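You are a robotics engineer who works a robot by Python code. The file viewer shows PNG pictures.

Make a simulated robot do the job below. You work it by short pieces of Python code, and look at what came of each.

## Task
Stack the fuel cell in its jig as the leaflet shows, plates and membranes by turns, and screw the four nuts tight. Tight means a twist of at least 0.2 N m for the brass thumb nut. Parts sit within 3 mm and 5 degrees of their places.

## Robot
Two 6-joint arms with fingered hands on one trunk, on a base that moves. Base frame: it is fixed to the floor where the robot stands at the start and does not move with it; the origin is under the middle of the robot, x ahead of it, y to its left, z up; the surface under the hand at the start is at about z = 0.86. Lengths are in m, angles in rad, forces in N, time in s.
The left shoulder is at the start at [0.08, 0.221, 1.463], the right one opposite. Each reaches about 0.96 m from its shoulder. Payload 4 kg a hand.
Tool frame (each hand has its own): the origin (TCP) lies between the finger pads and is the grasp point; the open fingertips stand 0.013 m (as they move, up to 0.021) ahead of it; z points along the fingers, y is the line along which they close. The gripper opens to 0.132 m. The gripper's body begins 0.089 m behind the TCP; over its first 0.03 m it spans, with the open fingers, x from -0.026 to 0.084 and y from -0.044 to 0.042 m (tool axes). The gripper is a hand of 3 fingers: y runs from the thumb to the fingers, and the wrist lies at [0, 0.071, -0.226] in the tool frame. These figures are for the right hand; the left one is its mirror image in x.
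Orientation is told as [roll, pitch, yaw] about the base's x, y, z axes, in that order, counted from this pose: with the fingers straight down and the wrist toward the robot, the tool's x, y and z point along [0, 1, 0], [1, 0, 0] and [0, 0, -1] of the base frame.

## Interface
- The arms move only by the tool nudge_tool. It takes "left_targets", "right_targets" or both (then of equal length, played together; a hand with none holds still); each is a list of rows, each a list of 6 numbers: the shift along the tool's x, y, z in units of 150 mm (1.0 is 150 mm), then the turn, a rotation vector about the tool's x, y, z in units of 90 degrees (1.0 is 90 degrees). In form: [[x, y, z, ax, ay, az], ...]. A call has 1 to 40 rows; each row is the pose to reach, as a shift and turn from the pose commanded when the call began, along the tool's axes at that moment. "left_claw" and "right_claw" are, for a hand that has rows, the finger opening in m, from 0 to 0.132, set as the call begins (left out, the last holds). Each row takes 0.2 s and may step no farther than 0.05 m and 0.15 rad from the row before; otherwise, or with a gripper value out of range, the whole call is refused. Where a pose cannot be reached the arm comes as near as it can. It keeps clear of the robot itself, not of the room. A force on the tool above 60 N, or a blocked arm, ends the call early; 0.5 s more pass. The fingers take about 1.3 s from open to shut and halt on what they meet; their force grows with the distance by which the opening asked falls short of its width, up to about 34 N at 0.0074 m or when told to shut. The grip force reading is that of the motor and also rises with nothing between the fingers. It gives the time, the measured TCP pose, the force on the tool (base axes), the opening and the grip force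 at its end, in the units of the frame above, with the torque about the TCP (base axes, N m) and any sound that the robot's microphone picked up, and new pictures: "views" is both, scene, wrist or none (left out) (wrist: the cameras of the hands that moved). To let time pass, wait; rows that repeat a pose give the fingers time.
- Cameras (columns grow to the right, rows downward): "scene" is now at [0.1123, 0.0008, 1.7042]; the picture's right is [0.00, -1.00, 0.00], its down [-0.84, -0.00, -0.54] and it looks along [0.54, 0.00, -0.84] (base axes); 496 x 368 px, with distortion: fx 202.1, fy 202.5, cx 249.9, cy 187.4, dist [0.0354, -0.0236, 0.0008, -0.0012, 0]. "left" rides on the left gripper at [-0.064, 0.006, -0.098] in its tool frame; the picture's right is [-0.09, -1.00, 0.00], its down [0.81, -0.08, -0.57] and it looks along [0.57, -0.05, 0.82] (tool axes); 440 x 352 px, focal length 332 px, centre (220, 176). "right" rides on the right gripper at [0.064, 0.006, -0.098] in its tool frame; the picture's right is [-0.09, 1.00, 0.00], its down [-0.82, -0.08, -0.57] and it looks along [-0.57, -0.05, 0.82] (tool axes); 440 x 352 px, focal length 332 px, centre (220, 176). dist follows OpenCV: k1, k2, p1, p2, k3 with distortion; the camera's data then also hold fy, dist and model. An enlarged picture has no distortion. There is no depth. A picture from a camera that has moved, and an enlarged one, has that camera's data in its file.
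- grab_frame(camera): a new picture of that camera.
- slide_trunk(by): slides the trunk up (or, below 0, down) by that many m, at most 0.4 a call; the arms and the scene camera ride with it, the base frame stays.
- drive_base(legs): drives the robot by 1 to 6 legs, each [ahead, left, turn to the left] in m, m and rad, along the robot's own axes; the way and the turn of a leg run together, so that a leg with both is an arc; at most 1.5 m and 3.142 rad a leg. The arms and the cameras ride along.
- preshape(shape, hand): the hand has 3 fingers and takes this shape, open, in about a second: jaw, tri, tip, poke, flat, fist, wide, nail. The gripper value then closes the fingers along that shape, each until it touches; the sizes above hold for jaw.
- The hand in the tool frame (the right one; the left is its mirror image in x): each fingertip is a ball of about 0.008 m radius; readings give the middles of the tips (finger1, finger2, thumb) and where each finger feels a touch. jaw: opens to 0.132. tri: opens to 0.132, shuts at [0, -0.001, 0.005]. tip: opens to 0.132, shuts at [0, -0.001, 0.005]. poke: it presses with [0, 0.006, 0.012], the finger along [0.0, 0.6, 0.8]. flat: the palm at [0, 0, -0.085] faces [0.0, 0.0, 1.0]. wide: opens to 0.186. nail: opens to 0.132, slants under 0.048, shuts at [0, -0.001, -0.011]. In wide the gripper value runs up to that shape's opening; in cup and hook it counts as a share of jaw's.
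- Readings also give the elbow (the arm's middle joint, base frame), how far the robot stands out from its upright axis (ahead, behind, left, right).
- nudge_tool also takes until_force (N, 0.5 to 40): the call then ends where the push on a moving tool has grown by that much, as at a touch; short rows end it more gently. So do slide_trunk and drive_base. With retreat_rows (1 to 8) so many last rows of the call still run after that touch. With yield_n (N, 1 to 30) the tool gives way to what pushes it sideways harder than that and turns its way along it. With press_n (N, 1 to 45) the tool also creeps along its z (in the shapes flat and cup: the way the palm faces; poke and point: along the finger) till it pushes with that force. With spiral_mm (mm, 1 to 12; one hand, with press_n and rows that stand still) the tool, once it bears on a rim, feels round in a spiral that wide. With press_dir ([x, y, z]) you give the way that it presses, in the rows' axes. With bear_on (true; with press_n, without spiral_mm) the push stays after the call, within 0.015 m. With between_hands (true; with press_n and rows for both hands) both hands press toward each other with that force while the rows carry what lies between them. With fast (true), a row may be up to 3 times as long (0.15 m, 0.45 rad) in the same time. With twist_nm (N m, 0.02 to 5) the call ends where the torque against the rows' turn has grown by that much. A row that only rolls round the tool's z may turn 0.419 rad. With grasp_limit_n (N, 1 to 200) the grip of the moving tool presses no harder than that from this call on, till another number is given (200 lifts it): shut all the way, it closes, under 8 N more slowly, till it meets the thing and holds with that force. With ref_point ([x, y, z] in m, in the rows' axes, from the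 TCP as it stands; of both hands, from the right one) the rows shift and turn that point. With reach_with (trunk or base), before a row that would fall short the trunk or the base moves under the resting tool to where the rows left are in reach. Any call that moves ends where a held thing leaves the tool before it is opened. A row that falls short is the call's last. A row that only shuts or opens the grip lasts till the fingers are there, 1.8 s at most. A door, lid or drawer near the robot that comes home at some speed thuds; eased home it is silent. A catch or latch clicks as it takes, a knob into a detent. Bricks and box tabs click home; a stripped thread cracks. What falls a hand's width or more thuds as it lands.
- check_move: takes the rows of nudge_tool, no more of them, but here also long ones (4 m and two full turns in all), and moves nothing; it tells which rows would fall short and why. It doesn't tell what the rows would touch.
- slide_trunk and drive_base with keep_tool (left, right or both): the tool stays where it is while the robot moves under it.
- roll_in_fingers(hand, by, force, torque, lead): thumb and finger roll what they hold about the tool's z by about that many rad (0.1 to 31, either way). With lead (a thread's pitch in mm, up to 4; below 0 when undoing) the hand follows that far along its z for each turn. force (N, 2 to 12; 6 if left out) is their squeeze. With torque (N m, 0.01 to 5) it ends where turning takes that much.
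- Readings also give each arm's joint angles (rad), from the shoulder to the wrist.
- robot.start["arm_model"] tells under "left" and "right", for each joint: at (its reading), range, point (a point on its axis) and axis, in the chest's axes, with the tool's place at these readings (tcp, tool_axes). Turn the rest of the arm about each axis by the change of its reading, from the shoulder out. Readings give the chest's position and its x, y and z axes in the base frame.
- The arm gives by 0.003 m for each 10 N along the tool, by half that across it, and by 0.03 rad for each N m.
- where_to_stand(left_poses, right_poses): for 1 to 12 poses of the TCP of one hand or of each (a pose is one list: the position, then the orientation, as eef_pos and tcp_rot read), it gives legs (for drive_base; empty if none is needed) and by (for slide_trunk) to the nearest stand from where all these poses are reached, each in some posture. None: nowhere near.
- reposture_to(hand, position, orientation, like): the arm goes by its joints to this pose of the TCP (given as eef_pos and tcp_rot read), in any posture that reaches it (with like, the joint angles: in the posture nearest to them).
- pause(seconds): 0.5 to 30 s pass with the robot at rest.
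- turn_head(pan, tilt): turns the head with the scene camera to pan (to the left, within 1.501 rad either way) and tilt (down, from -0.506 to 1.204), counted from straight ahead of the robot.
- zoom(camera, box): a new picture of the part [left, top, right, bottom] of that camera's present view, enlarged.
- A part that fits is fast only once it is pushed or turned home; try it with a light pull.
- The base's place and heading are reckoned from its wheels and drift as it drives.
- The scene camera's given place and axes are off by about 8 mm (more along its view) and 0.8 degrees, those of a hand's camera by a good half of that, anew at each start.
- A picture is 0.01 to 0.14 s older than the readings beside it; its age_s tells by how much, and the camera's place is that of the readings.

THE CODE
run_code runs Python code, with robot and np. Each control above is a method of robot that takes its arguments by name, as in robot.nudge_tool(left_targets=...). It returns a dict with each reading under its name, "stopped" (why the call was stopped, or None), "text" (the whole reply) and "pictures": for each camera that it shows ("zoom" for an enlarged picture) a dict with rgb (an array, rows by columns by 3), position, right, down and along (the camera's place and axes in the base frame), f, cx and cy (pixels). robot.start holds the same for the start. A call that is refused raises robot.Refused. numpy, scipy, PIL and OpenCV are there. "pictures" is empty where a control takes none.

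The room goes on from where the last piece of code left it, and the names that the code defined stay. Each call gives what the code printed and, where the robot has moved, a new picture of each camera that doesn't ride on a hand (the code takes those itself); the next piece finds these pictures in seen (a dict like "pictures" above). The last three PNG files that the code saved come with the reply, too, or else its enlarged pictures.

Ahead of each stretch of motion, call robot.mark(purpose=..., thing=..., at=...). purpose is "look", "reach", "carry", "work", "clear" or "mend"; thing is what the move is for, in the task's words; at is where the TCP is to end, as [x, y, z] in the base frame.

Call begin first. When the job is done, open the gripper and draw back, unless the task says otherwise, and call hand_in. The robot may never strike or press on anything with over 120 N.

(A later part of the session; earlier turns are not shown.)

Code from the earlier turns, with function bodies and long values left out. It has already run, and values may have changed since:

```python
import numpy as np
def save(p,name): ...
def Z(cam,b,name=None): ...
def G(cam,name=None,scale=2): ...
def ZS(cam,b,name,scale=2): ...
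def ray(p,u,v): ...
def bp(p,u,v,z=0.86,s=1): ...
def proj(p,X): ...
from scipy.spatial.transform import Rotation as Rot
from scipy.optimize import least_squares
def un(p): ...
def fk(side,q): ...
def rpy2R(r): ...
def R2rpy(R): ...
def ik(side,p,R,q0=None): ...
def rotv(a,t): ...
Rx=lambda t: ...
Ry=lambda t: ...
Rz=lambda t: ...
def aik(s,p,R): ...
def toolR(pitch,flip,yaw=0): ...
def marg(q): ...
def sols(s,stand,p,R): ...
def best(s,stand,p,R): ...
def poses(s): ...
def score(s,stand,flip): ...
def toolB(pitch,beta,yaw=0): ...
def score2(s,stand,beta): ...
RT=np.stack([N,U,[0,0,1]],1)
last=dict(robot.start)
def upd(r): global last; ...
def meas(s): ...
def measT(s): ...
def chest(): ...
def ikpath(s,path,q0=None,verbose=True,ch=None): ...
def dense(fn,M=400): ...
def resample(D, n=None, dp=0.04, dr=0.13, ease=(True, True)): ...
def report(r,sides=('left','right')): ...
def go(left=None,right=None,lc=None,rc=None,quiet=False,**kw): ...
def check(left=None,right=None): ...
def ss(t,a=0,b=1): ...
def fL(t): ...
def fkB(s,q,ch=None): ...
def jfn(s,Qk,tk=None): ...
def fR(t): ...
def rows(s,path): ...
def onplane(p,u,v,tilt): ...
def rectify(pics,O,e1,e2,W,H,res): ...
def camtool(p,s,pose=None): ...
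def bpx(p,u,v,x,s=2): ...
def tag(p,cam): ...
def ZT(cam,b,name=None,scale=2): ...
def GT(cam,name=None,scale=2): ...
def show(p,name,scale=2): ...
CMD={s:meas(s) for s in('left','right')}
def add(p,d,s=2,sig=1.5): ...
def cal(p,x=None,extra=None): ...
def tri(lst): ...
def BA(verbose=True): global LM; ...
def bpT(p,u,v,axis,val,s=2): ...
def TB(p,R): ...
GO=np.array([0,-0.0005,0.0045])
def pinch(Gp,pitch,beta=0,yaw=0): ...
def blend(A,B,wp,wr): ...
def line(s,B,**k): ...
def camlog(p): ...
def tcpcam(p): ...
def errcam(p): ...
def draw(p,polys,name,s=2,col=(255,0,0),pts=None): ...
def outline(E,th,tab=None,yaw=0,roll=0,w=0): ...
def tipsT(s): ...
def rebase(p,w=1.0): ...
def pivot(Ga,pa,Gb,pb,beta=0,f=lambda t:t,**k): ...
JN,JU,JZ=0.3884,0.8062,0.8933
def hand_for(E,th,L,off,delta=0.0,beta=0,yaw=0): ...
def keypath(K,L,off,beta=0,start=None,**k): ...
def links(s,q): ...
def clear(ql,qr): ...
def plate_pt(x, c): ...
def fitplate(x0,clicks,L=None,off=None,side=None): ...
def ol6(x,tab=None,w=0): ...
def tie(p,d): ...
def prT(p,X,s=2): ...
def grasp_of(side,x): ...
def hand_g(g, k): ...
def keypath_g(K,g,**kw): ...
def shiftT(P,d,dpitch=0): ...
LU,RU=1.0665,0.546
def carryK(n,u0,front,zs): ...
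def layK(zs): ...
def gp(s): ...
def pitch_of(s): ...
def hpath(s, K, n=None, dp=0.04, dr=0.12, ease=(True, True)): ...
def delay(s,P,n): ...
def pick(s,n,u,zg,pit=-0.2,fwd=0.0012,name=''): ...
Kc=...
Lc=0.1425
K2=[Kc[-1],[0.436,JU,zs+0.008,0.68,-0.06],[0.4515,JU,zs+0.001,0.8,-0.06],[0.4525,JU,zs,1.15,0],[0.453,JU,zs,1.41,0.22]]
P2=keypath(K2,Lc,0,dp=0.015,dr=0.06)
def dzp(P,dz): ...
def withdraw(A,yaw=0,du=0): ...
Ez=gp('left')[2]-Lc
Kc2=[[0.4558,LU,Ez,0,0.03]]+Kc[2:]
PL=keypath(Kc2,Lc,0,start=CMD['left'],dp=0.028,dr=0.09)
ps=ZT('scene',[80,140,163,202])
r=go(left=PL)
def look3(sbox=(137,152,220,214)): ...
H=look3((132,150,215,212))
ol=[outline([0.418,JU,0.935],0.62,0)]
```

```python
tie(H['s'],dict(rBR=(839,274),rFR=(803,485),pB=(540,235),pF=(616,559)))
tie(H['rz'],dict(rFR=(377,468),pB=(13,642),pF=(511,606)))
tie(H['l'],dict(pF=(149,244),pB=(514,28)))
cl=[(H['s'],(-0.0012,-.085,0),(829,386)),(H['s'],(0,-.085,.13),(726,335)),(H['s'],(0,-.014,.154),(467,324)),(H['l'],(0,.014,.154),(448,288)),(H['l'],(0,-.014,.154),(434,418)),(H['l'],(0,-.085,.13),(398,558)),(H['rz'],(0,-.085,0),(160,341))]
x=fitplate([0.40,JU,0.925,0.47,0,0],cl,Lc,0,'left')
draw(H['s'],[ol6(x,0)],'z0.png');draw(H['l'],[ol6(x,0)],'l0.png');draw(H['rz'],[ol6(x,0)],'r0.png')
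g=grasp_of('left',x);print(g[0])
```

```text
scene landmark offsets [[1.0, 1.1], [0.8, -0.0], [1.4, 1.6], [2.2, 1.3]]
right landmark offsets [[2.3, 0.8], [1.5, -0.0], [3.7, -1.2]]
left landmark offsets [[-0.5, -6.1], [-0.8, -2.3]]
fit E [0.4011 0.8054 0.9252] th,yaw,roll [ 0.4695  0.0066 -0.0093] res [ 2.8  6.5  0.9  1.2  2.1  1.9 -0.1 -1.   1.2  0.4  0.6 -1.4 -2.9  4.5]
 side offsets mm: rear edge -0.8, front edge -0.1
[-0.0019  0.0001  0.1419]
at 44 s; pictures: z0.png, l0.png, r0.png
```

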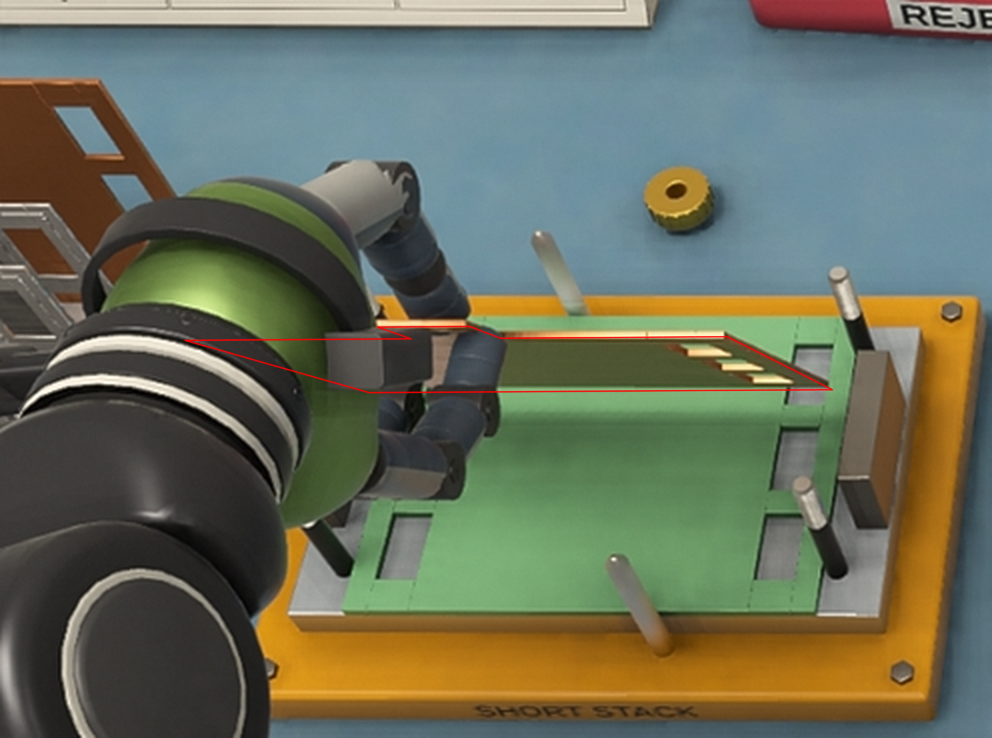

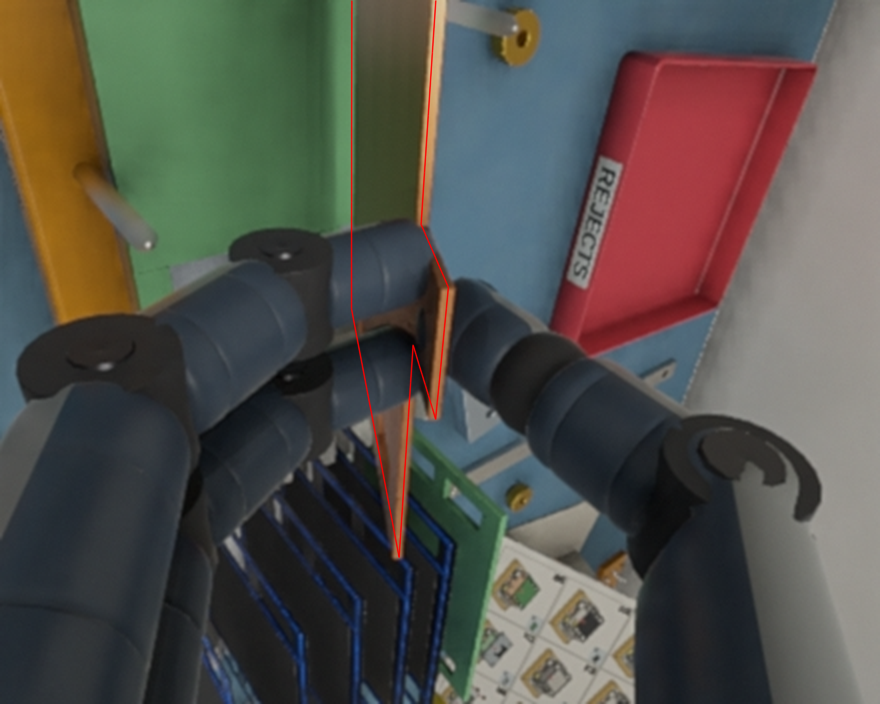

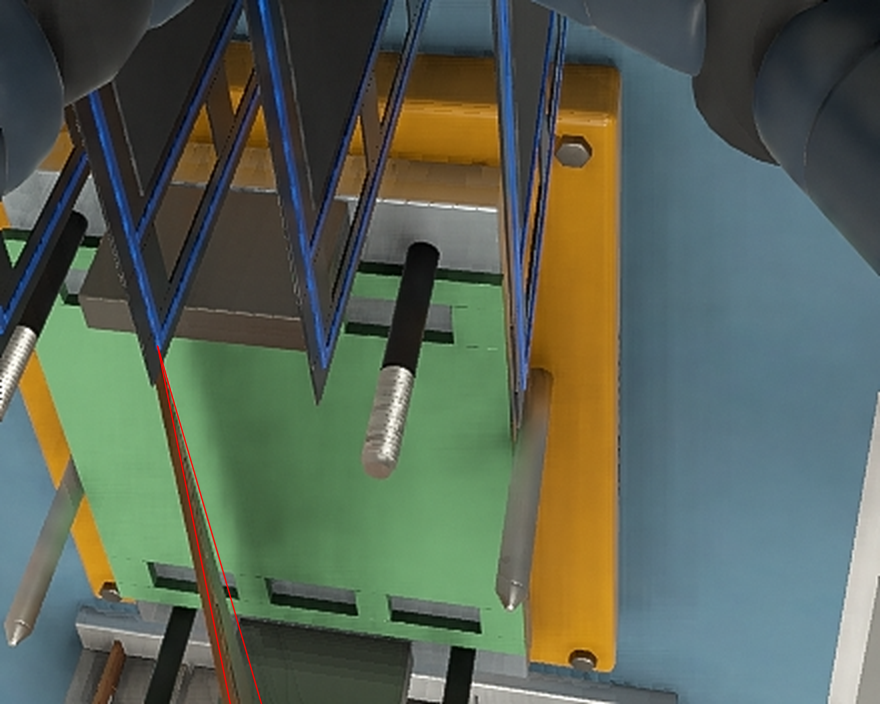

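```python
x=np.array([0.402,0.8055,0.9255,0.475,0.003,-0.005]);g=grasp_of('left',x)
zs=0.8985
K=[[*x[:4],0,x[4],x[5]],[0.424,JU,0.912,0.49,0],[0.444,JU,0.903,0.52,0],[0.4512,JU,zs,0.62,0.04],[0.452,JU,zs,1.0,0.25],[0.4527,JU,zs,1.46,0.49]]
P2=keypath_g(K,g,dp=0.014,dr=0.05)
PW=withdraw(P2[-1],-0.18,0.01)
ikpath('left',P2+PW);r=check(left=P2+PW)
if 'short' not in r['text']:
    r=go(left=P2,until_force=9)
    print(last['left_fingertips'],last['left_moment'])
    H=look3((132,158,215,220))
    ol=[outline([0.4527,JU,zs],1.46,0,w=0.0012)]
    draw(H['s'],ol,'z0.png');draw(H['l'],ol,'l0.png')
    H['rz']=ZT('right',[140,200,330,352]);draw(H['rz'],ol,'r0.png')
```

```text
left rows 20 min margins [1.21 0.76 9.   0.27 0.37 1.03 0.22] max step [0.09 0.05 0.   0.07 0.32 0.11 0.32] end [ 0.65 -0.38  0.    1.75  2.11 -0.97  1.08]
every row is in reach
left fingertips at the last pose, as now bent (base frame): [[0.819, 0.306, 0.911], [0.798, 0.294, 0.911], [0.811, 0.296, 0.923]]
left T [0.308  0.8055 0.9135] err mm [ 1.1 -1.   0. ] rot [ 0.002 -0.     0.002] gap 0.0022 grip 34.2 F [ 0.9 -0.2 -1.2] q [ 0.39 -0.39  0.    1.75  2.48 -0.65  0.67]
clock: 52.0 | left_touch: [[-0.0119, 0.0009, 0.0032], [0.0117, 0.0014, 0.0029], [-0.0004, -0.0003, 0.0022]] | left joints allow a turn about the tool's z of: [5.76, -0.175]
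[[-0.012, 0.0065, 0.0045], [0.0117, 0.0056, 0.0036], [-0.0001, -0.0054, 0.0013]] [-0.06, 0.0, -0.03]
left cam-derived err mm [ 1.8 -0.5 -0.3] [0.0014 0.0014 0.0035]
right cam-derived err mm [ 0.2 -0.1  1.2] [ 0.0033 -0.0016  0.0003]
at 52 s; pictures: scene, z0.png, l0.png, r0.png
```

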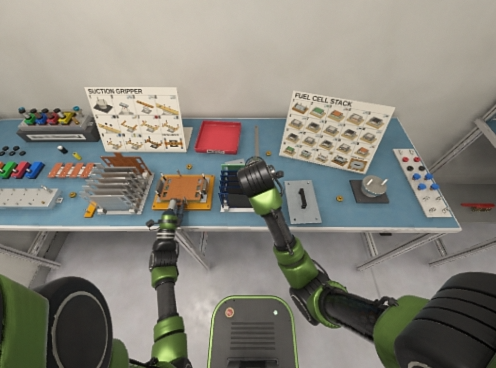

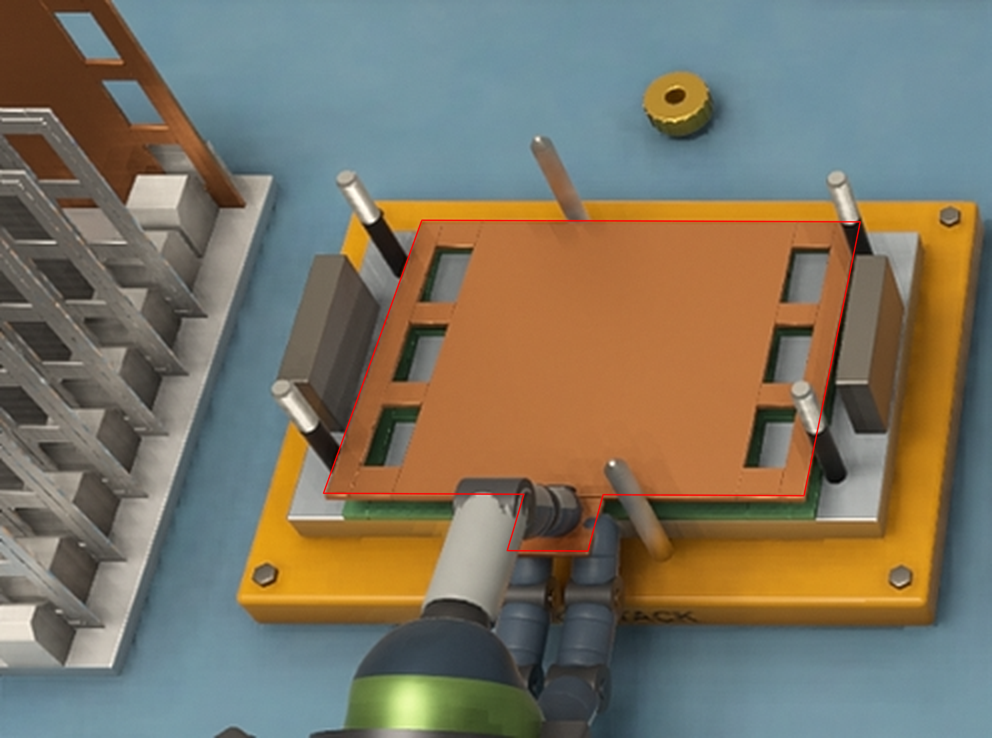

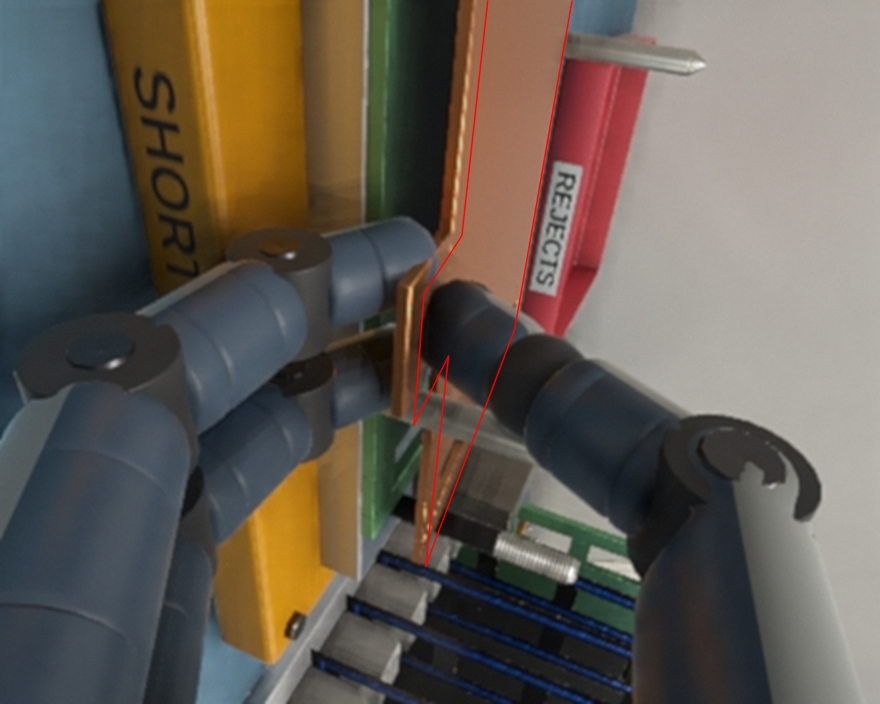

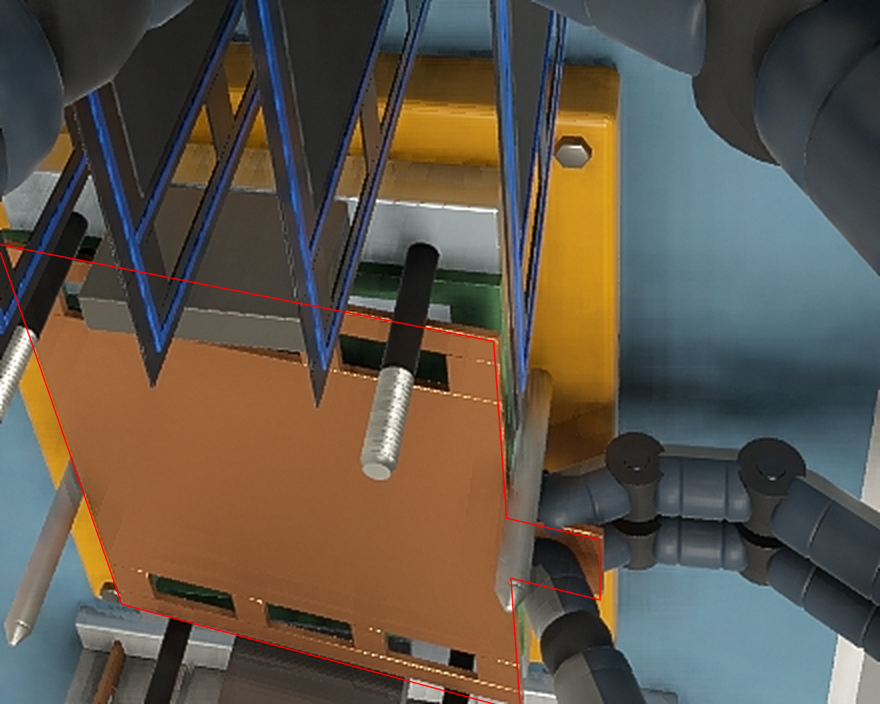

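```python
def leave(s,K,yaw=0,du=0,**k):
    A=CMD[s];W=withdraw(A,yaw,du);CMD[s]=W[-1]
    P=hpath(s,K,ease=(True,True),**k);CMD[s]=A
    return W+P
def toL(n,u=LU+0.055): return [[0.266,0.875,0.96,-1.1],[0.255,0.97,1.025,-0.8],[min(n-0.02,0.30),u-0.04,1.06,-0.35],[n-0.0012,u,1.038,-0.2]]
PL=leave('left',toL(0.2930),-0.18,0.01)
ikpath('left',PL);r=check(left=PL)
if 'short' not in r['text']:
    robot.mark(purpose='clear',thing='first copper plate',at=list(PL[4][0]))
    r=go(left=[CMD['left']],lc=0.008)
    robot.mark(purpose='reach',thing='first steel plate',at=list(PL[-1][0]))
    r=go(left=PL)
    H=look3((132,158,215,220))
    ol=[outline([JN+0.065,JU,0.8998],np.pi/2,0)]
    draw(H['s'],ol,'z0.png');draw(H['l'],[outline([0.293,LU,0.867],0,0.055),outline([0.320,LU,0.867],0,0.055)],'l0.png')
    H['rz']=ZT('right',[140,200,330,352]);draw(H['rz'],ol,'r0.png')
```

```text
left rows 17 min margins [0.88 0.77 9.   0.45 0.43 0.49 0.55] max step [0.09 0.12 0.   0.12 0.2  0.11 0.22] end [ 0.91  0.46  0.    1.69  0.67 -1.51  2.42]
every row is in reach
left fingertips at the last pose, as now bent (base frame): [[1.059, 0.493, 1.039], [1.041, 0.478, 1.039], [1.057, 0.476, 1.043]]
left T [0.3075 0.8058 0.9145] err mm [ 0.6 -0.7  1. ] rot [0.001 0.005 0.001] gap 0.0063 grip 0.0 F [ 0.9  0.9 -2. ] q [ 0.39 -0.39  0.    1.75  2.48 -0.65  0.67]
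clock: 53.2 | left_mean force: [0.14, -0.86, -1.87] | left_touch: [[-0.0124, 0.0044, 0.0026], [0.0115, 0.0039, 0.0028], -] | right_mean force: [-0.18, 0.0, 0.14] | left joints allow a turn about the tool's z of: [5.76, -0.175]
left T [0.2911 1.1196 1.0444] err mm [ 0.7 -1.9  2.1] rot [0.005 0.005 0.003] gap 0.009 grip 0.1 F [ 1.1 -0.7  0.8] q [ 0.91  0.46  0.    1.72  0.66 -1.54  2.43]
clock: 57.2 | left joints allow a turn about the tool's z of: [0.873, -0.524]
left cam-derived err mm [-0.2 -1.9  2.1] [0.0074 0.0048 0.0014]
right cam-derived err mm [-0.2  0.2  1.4] [ 0.0027 -0.0017  0.0003]
at 57 s; pictures: scene, z0.png, l0.png, r0.png
```

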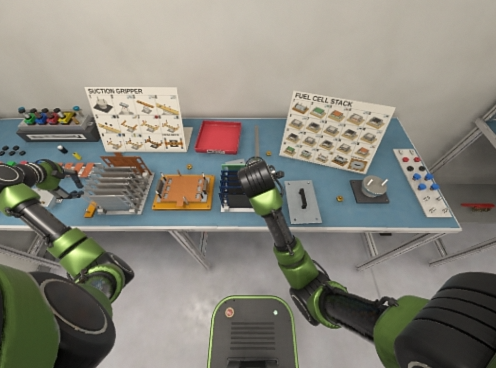

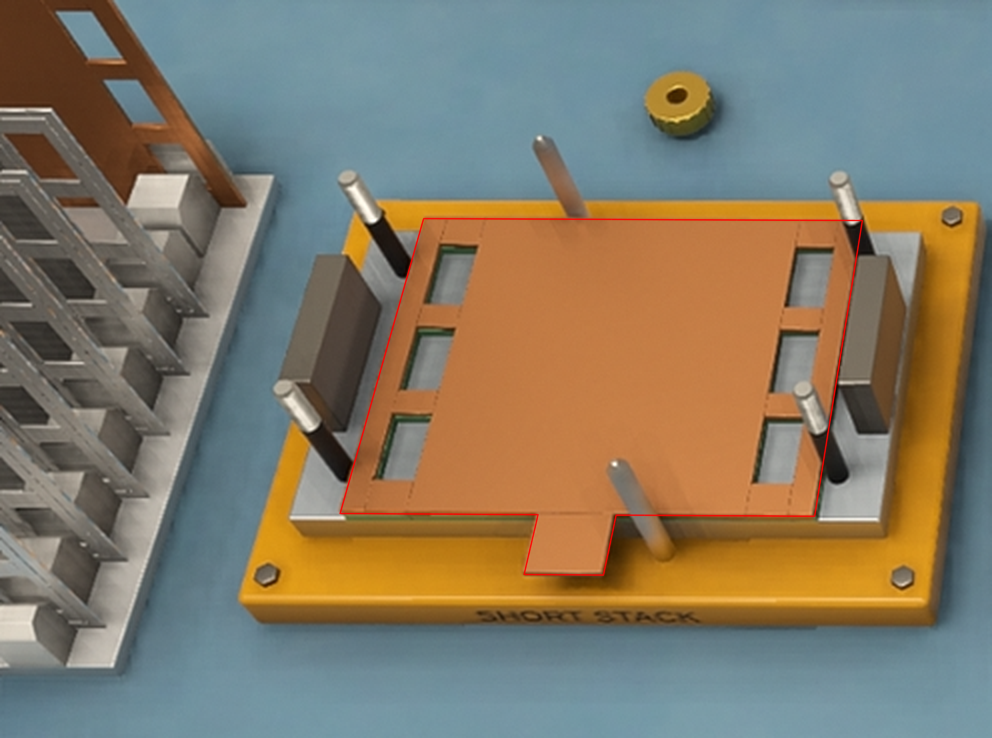

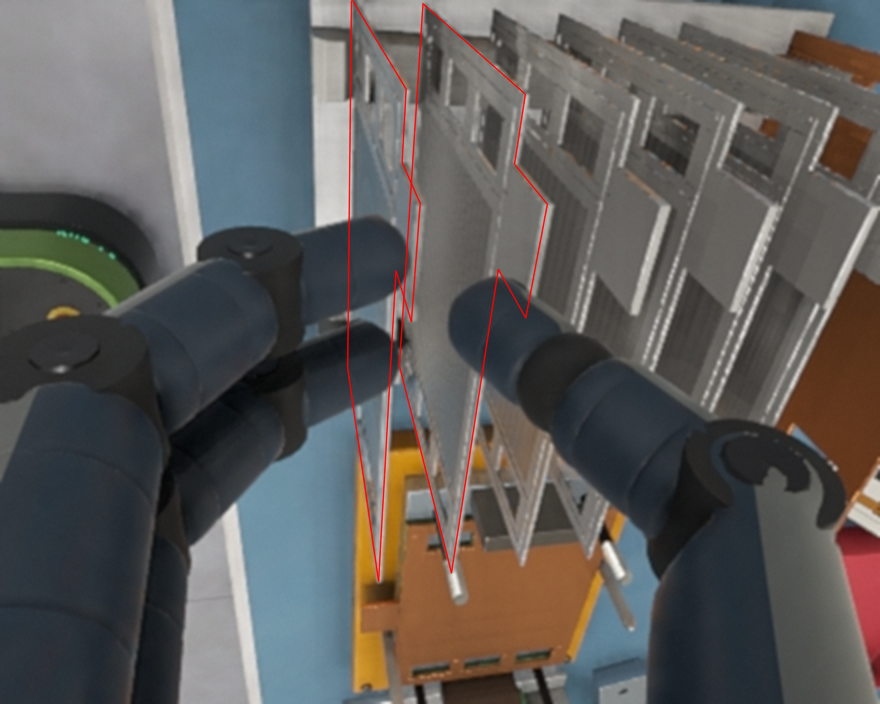

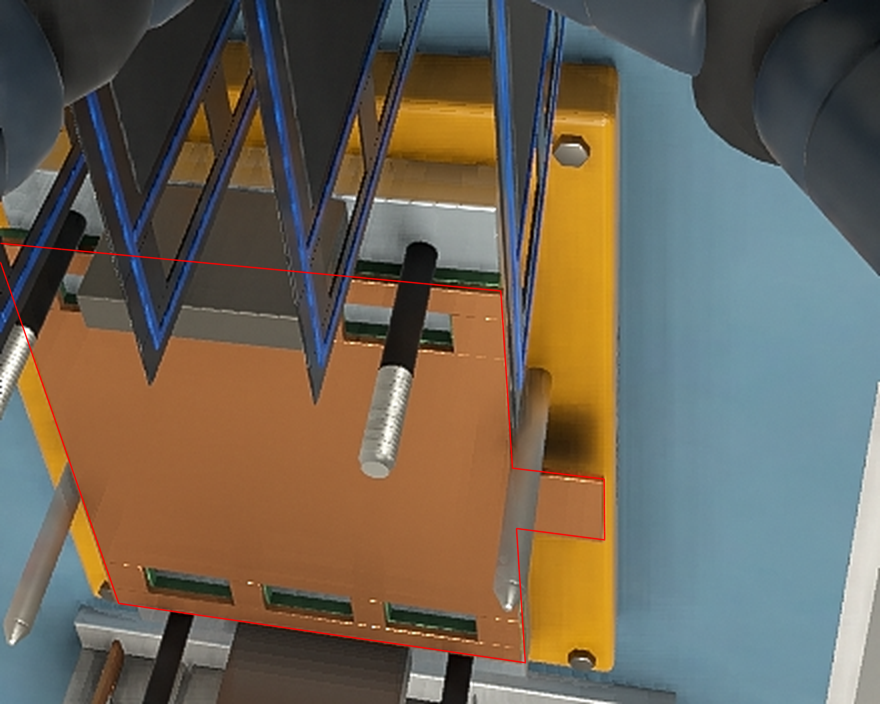

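```python
rebase(H['l'],0.6)
n=0.2930;u=LU+0.055
if pick('left',n,u,1.0095,name='first steel plate'):
    B=pinch([n-0.002,u,1.0245],0.0)
    r=go(left=pivot([n,u,1.0095],-0.2,[n-0.002,u,1.0245],0.0,dp=0.006,dr=0.09)+[B,B])
    print(last['left_fingertips'],last['left_moment'])
    p=GT('left');camlog(p);errcam(p)
    draw(p,[outline([n,LU,0.882],0.014,0.055),outline([n+0.027,LU,0.867],0,0.055)],'l0.png')
```

```text
left T [0.2907 1.1207 1.0129] err mm [ 0.3 -0.8 -0.9] rot [-0.004  0.006  0.002] gap 0.009 grip 0.1 F [ 0.6 -0.  -0.3] q [ 0.91  0.43  0.    1.67  0.67 -1.48  2.39]
clock: 58.9 | left joints allow a turn about the tool's z of: [0.873, -0.524]
left cam-derived err mm [-0.4 -0.2  0.1] [-0.0059  0.0067  0.0018]
left T [0.2919 1.1228 1.0151] err mm [0.3 1.3 1.3] rot [-0.003  0.006  0.002] gap 0.0 grip 24.2 F [ 0.   0.2 -0.4] q [ 0.91  0.43  0.    1.67  0.67 -1.48  2.39]
clock: 59.6 | left_touch: [[-0.0107, 0.0004, 0.0061], [0.0117, 0.0006, 0.0075], [0.0002, -0.0016, 0.0024]] | left joints allow a turn about the tool's z of: [0.873, -0.524]
[[-0.0121, 0.0078, 0.0043], [0.0119, 0.008, 0.005], [0.0007, -0.0087, 0.0047]]
left T [0.2895 1.1216 1.0305] err mm [-1.   0.1  1.5] rot [-0.001  0.001  0.003] gap 0.002 grip 34.3 F [-0.7  0.4 -0.6] q [ 0.85  0.53  0.    1.61  0.51 -1.63  2.45]
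clock: 60.9 | left_mean force: [-0.18, 0.52, -1.25] | left_touch: [[-0.0105, 0.0025, 0.0043], [0.0123, 0.0016, 0.0039], [0.0004, -0.0005, 0.0018]] | right_mean force: [-0.06, 0.25, 0.04] | left joints allow a turn about the tool's z of: [0.698, -0.524]
[[-0.0121, 0.0073, 0.0042], [0.0119, 0.0065, 0.004], [0.0002, -0.0068, 0.0026]] [0.01, -0.02, -0.02]
left cam-derived err mm [-1.3  0.2  0.5] [-0.0011  0.0011  0.0019]
at 61 s; pictures: scene, l0.png
```

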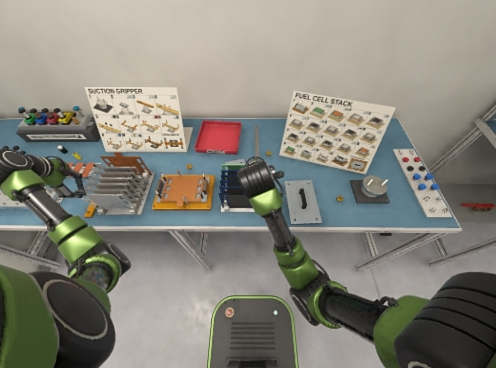

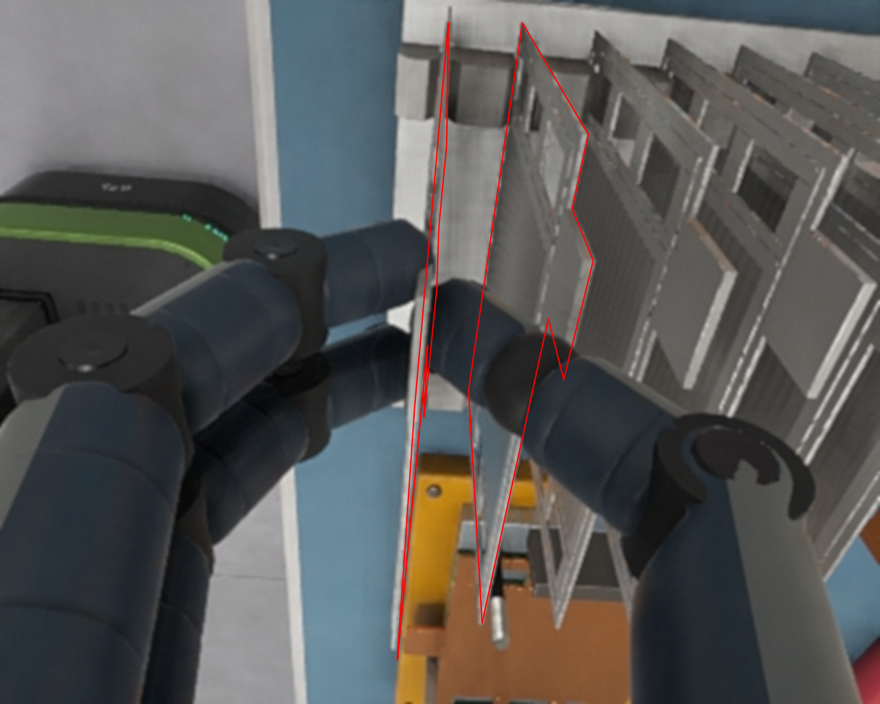

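```python
def carryK(n,u0,zs,th=0.8):
    sg=np.sign(u0-JU)
    return [[n,u0,0.882,0.014,0.014],[n-0.006,u0,0.905,0.06,0.03],[n-0.008,u0,0.935,0.17,0.03],[n-0.002,u0-sg*0.03,0.975,0.38,0.02],[min(max(n+0.02,0.37),0.41),JU+sg*0.10,0.985,0.66,0],
      [0.410,JU+sg*0.018,0.98,th-0.02,0],[0.412,JU,0.962,th,0],[0.412,JU,max(0.938,zs+0.025),th,0]]
Ls=0.1425
Kc=carryK(0.293,LU,0.901)
PL=keypath(Kc,Ls,0.055,start=CMD['left'],dp=0.035,dr=0.11)
ikpath('left',PL);r=check(left=PL)
RODS=[LM[k] for k in('rBL','rBR','rFL','rFR','pB','pF')]
if 'short' not in r['text']:
    r=go(left=PL);print(last['left_fingertips'],last['left_moment'])
    H=look3((128,150,211,212))
    ol=[outline(Kc[-1][:3],Kc[-1][3],0.055)]
    draw(H['s'],ol,'z0.png',pts=RODS);draw(H['l'],ol,'l0.png',pts=RODS)
    H['rz']=ZT('right',[140,200,330,352]);draw(H['rz'],ol,'r0.png',pts=RODS)
```

```text
left rows 14 min margins [0.84 0.9  9.   0.24 1.95 0.34 0.48] max step [0.09 0.1  0.   0.11 0.1  0.13 0.07] end [ 0.54 -0.25  0.    2.26  0.89 -0.73  2.36]
every row is in reach
left fingertips at the last pose, as now bent (base frame): [[0.87, 0.314, 1.033], [0.852, 0.299, 1.033], [0.866, 0.301, 1.044]]
left T [0.3066 0.8613 1.0411] err mm [0.4 0.1 1. ] rot [-0.003  0.002  0.005] gap 0.0011 grip 34.5 F [ 0.3  0.4 -0.8] q [ 0.55 -0.26  0.    2.27  0.88 -0.74  2.37]
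clock: 64.2 | left_touch: [[-0.011, 0.0013, 0.0031], [0.0117, 0.0024, 0.0036], [0.0001, -0.0012, 0.003]] | left joints allow a turn about the tool's z of: [1.745, -0.349]
[[-0.0119, 0.0054, 0.0031], [0.0119, 0.0065, 0.0041], [0.0004, -0.007, 0.0035]] [0.05, 0.02, 0.01]
left cam-derived err mm [ 1.3  1.7 -0.1] [-0.0024  0.0029  0.0041]
right cam-derived err mm [0.3 0.2 1.3] [ 0.0025 -0.001   0.0003]
at 64 s; pictures: scene, z0.png, l0.png, r0.png
```

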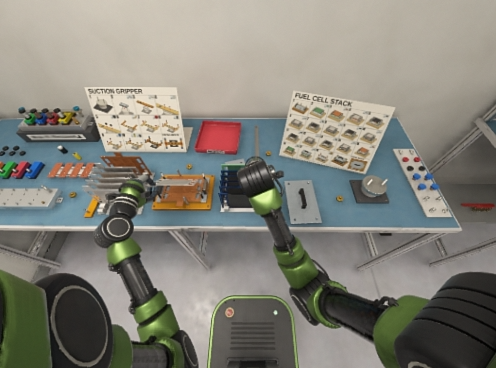

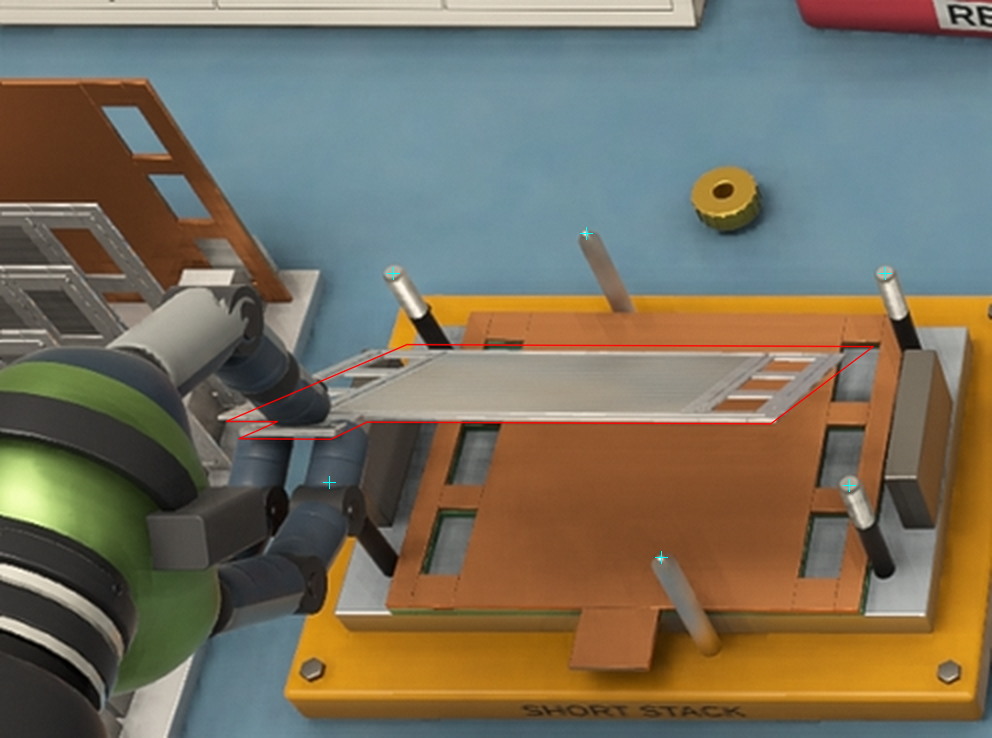

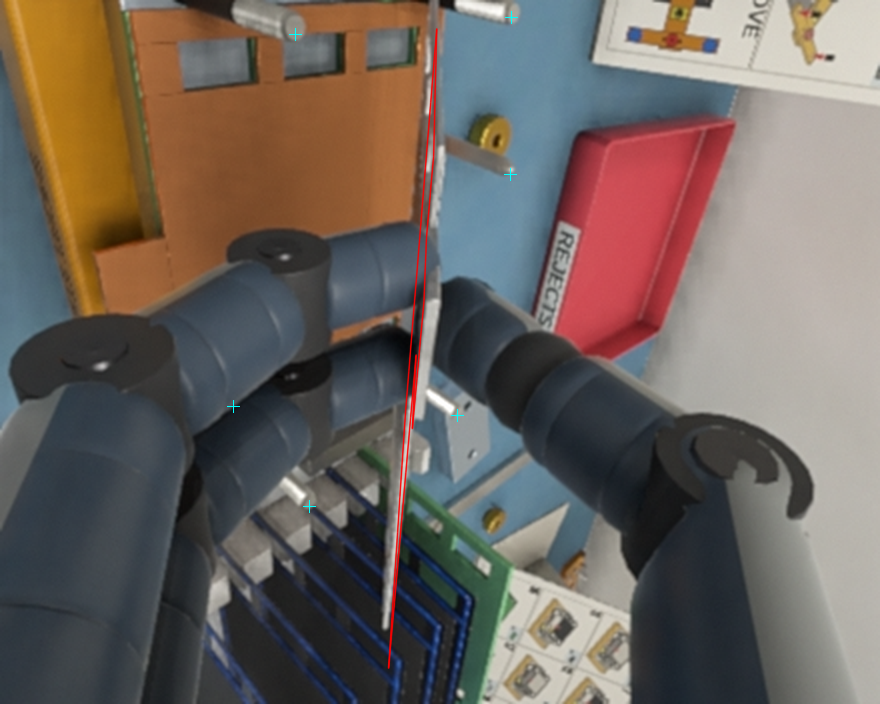

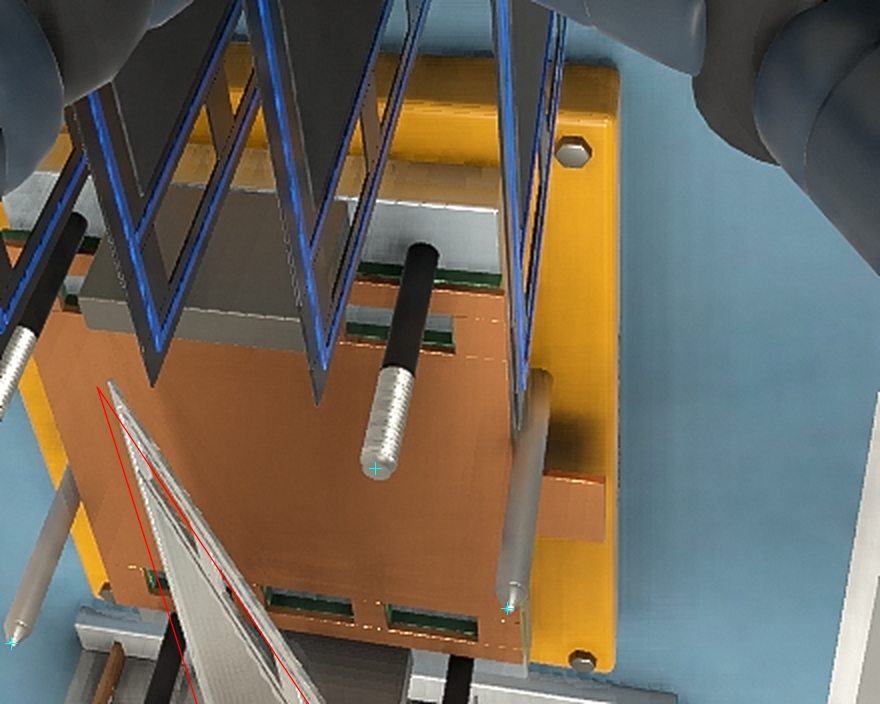

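```python
def fitplate(x0,clicks,L=None,off=None,side=None):
    x0=np.array(x0,float)
    def f(x):
        r=[(prT(p,plate_pt(x,c))-uv)/1.5 for p,c,uv in clicks]
        r.append((x-x0)/np.array([.03,.03,.03,.3,.2,.2]))
        if side:
            pp,R=CMD[side];Gp=RT.T@(pp+R@GO);r.append((plate_pt(x,(0,off,L))-Gp)/0.003)
        return np.concatenate(r)
    s=least_squares(f,x0,x_scale=0.001,loss='soft_l1');x=s.x
    print('fit E',x[:3],'th,yaw,roll',x[3:].round(4),'res',(s.fun[:2*len(clicks)]*1.5).round(1))
    print(' side offsets mm: rear edge %.1f, front edge %.1f'%((x[1]-JU)*1000,(plate_pt(x,(0,0,0.13))[1]-JU)*1000))
    if side:
        g=grasp_of(side,x);print(' grip',g[0],'rel rot (plate axes)',Rot.from_matrix(g[1]@toolB(0,0).T).as_rotvec().round(3))
    return x
tie(H['s'],dict(rBR=(886,274),rFR=(850,485),rBL=(393,272),pB=(587,235),pF=(662,559)))
tie(H['rz'],dict(rFR=(377,469),pB=(13,643),pF=(511,607)))
tie(H['l'],dict(rFL=(295,27),rBL=(511,13),pB=(510,170),rFR=(308,500)))
cl=[(H['s'],(0,-.085,0),(845,355)),(H['s'],(0,.085,0),(367,350)),(H['s'],(0,-.085,.13),(773,421)),(H['s'],(0,.041,.154),(333,433)),(H['s'],(0,.069,.154),(240,431)),(H['l'],(0,.069,.154),(434,300)),(H['l'],(0,.041,.154),(420,418)),(H['l'],(0,-.085,.13),(385,630)),(H['rz'],(0,-.085,0),(108,381))]
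x=fitplate([0.41,JU+0.01,0.938,0.8,0,0],cl,Ls,0.055,'left')
draw(H['s'],[ol6(x,0.055)],'z0.png');draw(H['l'],[ol6(x,0.055)],'l0.png')
print([plate_pt(x,(0,b,0)) for b in(.085,-.085)])
```

```text
scene landmark offsets [[0.9, 1.1], [0.7, 0.1], [0.4, -0.6], [1.2, 1.6], [1.0, 1.5]]
right landmark offsets [[2.2, 1.0], [1.6, 0.3], [3.6, -0.9]]
left landmark offsets [[0.4, -7.2], [0.1, -3.6], [0.1, -4.2], [-1.0, -6.2]]
fit E [0.4126 0.8193 0.933 ] th,yaw,roll [0.7762 0.0453 0.0723] res [ 0.1 -0.8  1.9  0.1  0.7  0.5 -0.6  0.9 -3.6  2.3  1.7 -0.  -0.3  0.9  0.6 -4.7  0.1 -0.5]
 side offsets mm: rear edge 13.1, front edge 2.3
 grip [-0.0015  0.0539  0.1425] rel rot (plate axes) [-0.083 -0.025  0.019]
[array([0.4088, 0.904 , 0.9391]), array([0.4165, 0.7346, 0.9269])]
at 64 s; pictures: z0.png, l0.png
```

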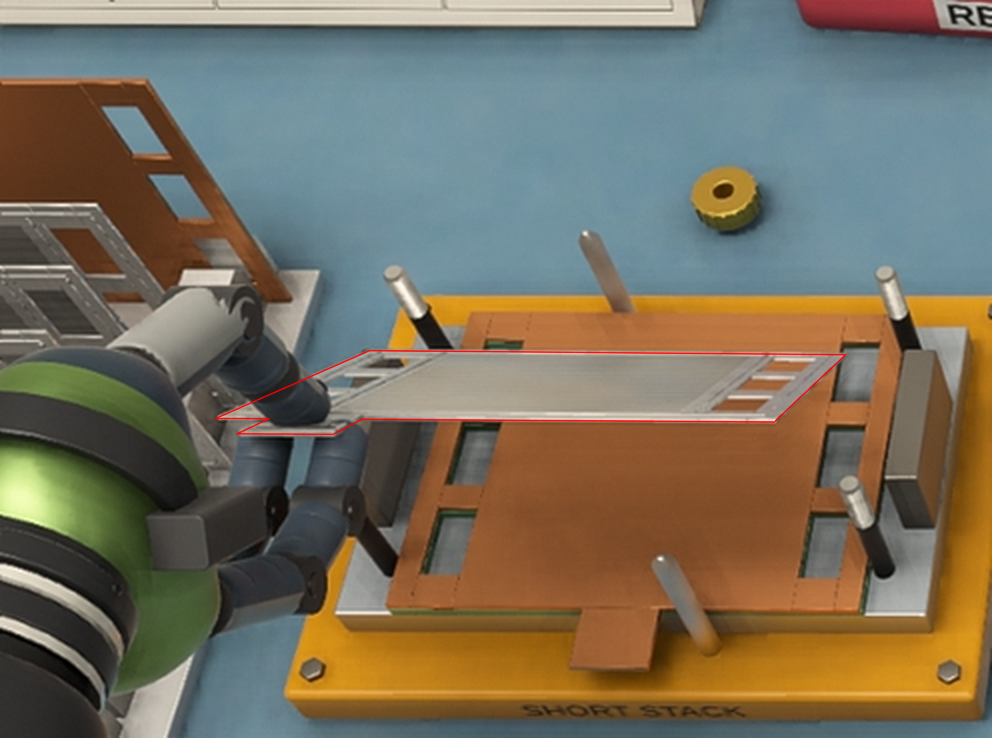

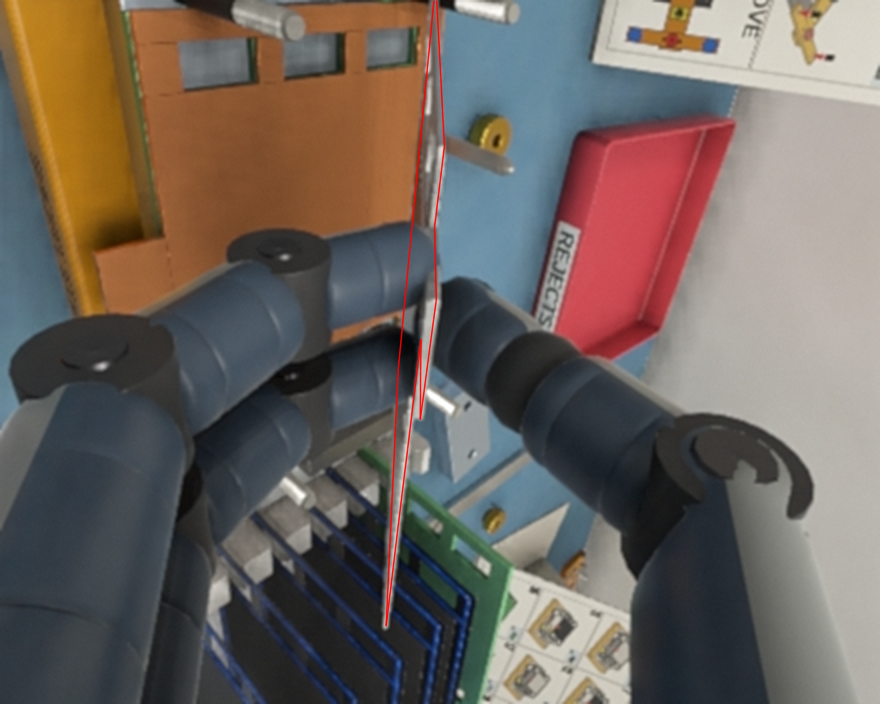

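```python
g=grasp_of('left',x)
K=[[*x[:4],0,x[4],x[5]],[0.416,JU+0.001,0.927,0.79,0,0.004,0.006],[0.423,JU,0.909,0.82,0]]
P1=keypath_g(K,g,dp=0.012,dr=0.045)
ikpath('left',P1);r=check(left=P1)
if 'short' not in r['text']:
    r=go(left=P1);print(last['left_fingertips'],last['left_moment'])
    H=look3((128,150,211,212))
    ol=[outline(K[-1][:3],K[-1][3],0.055)]
    draw(H['s'],ol,'z0.png',pts=RODS);draw(H['l'],ol,'l0.png',pts=RODS)
    H['rz']=ZT('right',[140,200,330,352]);draw(H['rz'],ol,'r0.png',pts=RODS)
```

```text
left rows 6 min margins [1.28 0.9  9.   0.31 1.7  1.24 0.66] max step [0.02 0.01 0.   0.03 0.07 0.02 0.06] end [ 0.59 -0.25  0.    2.13  1.16 -0.71  2.15]
every row is in reach
left fingertips at the last pose, as now bent (base frame): [[0.875, 0.307, 1.001], [0.856, 0.292, 1.002], [0.871, 0.293, 1.012]]
left T [0.3145 0.8616 1.0083] err mm [0.4 1.1 0.6] rot [ 0.001 -0.001  0.005] gap 0.0011 grip 34.0 F [-0.  -0.6 -1.1] q [ 0.59 -0.26  0.    2.14  1.15 -0.72  2.16]
clock: 65.8 | left_touch: [[-0.0111, 0.0002, 0.0025], [0.0119, 0.002, 0.0051], [0.0002, -0.0006, 0.0029]] | left joints allow a turn about the tool's z of: [1.92, -0.349]
[[-0.0119, 0.0054, 0.0031], [0.0119, 0.0065, 0.0041], [0.0004, -0.007, 0.0035]] [0.07, -0.05, 0.01]
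left cam-derived err mm [ 2.  -0.7 -0.7] [0.0036 0.0007 0.0035]
right cam-derived err mm [0.1 0.  1.3] [ 0.0025 -0.0011  0.0003]
at 66 s; pictures: scene, z0.png, l0.png, r0.png
```

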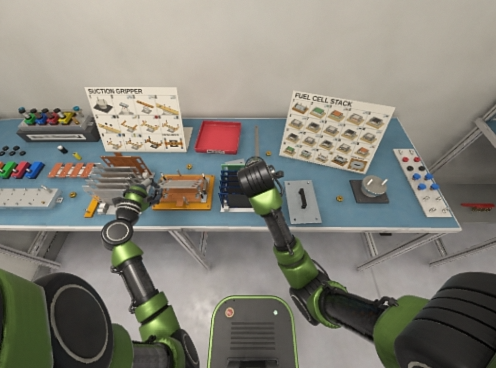

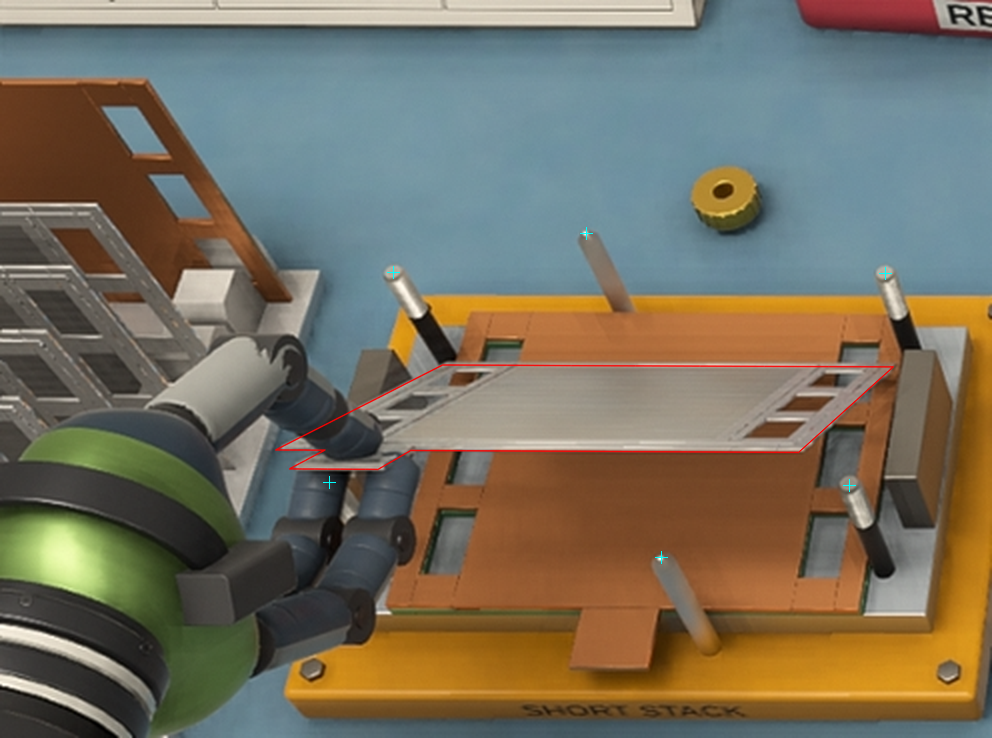

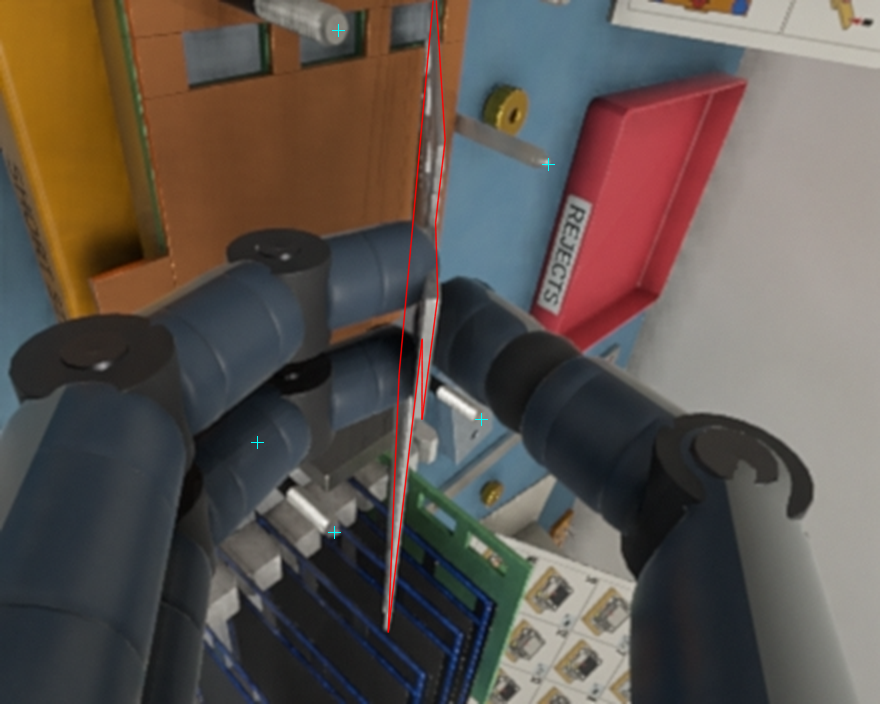

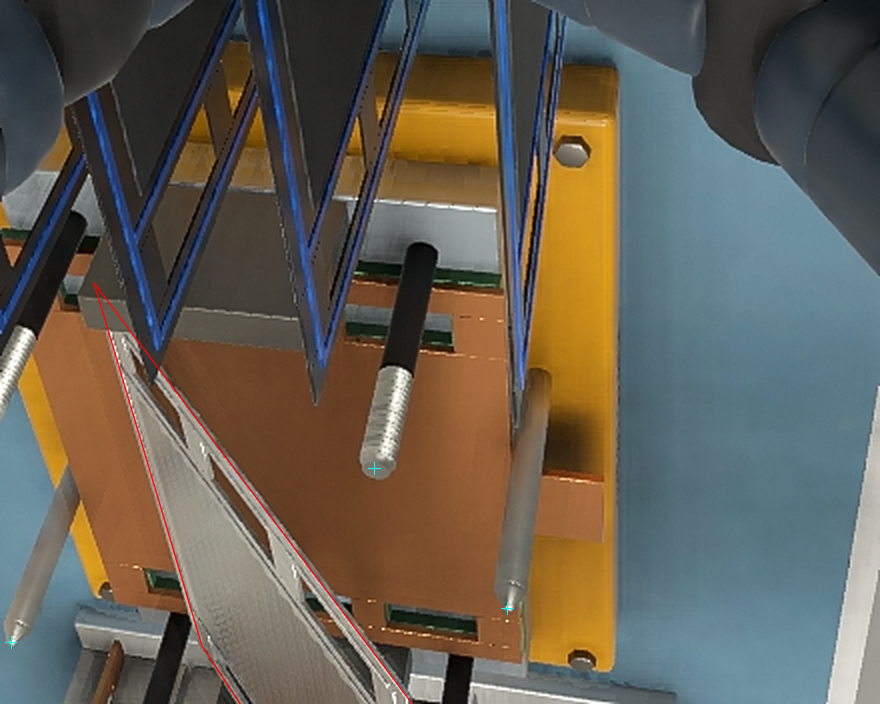

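```python
def layrest(zs,thf,dl): return [[0.441,JU,zs+0.004,0.88,0],[0.4512,JU,zs+0.0005,0.98,0],[0.452,JU,zs,1.18,0.07],[0.4527,JU,zs,thf,dl]]
zs=0.901
P2=keypath_g([K[-1]]+layrest(zs,1.46,0.28),g,dp=0.014,dr=0.05)
ikpath('left',P2);r=check(left=P2+withdraw(P2[-1]))
if 'short' not in r['text']:
    r=go(left=P2,until_force=6)
    print(last['left_fingertips'],last['left_moment'])
    H=look3((132,158,215,220))
    ol=[outline([0.4527,JU,zs],1.46,0.055,w=0.001)]
    draw(H['s'],ol,'z0.png');draw(H['l'],ol,'l0.png')
    H['rz']=ZT('right',[140,200,330,352]);draw(H['rz'],ol,'r0.png')
```

```text
left rows 11 min margins [1.22 0.85 9.   0.45 0.63 1.12 0.89] max step [0.01 0.01 0.   0.06 0.15 0.06 0.16] end [ 0.65 -0.29  0.    1.65  2.23 -0.88  1.02]
every row is in reach
left fingertips at the last pose, as now bent (base frame): [[0.852, 0.335, 0.914], [0.833, 0.32, 0.915], [0.845, 0.325, 0.927]]
left T [0.3065 0.8609 0.918 ] err mm [-0.1  0.4  1.6] rot [-0.002 -0.006  0.006] gap 0.0015 grip 33.7 F [-0.8  0.5  0.7] q [ 0.65 -0.29  0.    1.66  2.23 -0.88  1.02]
clock: 70.3 | left_touch: [[-0.0116, 0.0026, 0.0032], [0.0107, 0.0017, 0.0026], [-0.0003, -0.001, 0.0047]] | left joints allow a turn about the tool's z of: [4.887, -0.698]
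[[-0.0124, 0.0084, 0.0039], [0.0119, 0.0065, 0.0041], [-0.0001, -0.0061, 0.0018]] [-0.1, 0.01, 0.04]
left cam-derived err mm [ 1.2 -0.1  1.5] [-0.0015 -0.0057  0.0052]
right cam-derived err mm [-0.1 -0.2  1.6] [ 0.0025 -0.0012  0.0002]
at 70 s; pictures: scene, z0.png, l0.png, r0.png
```

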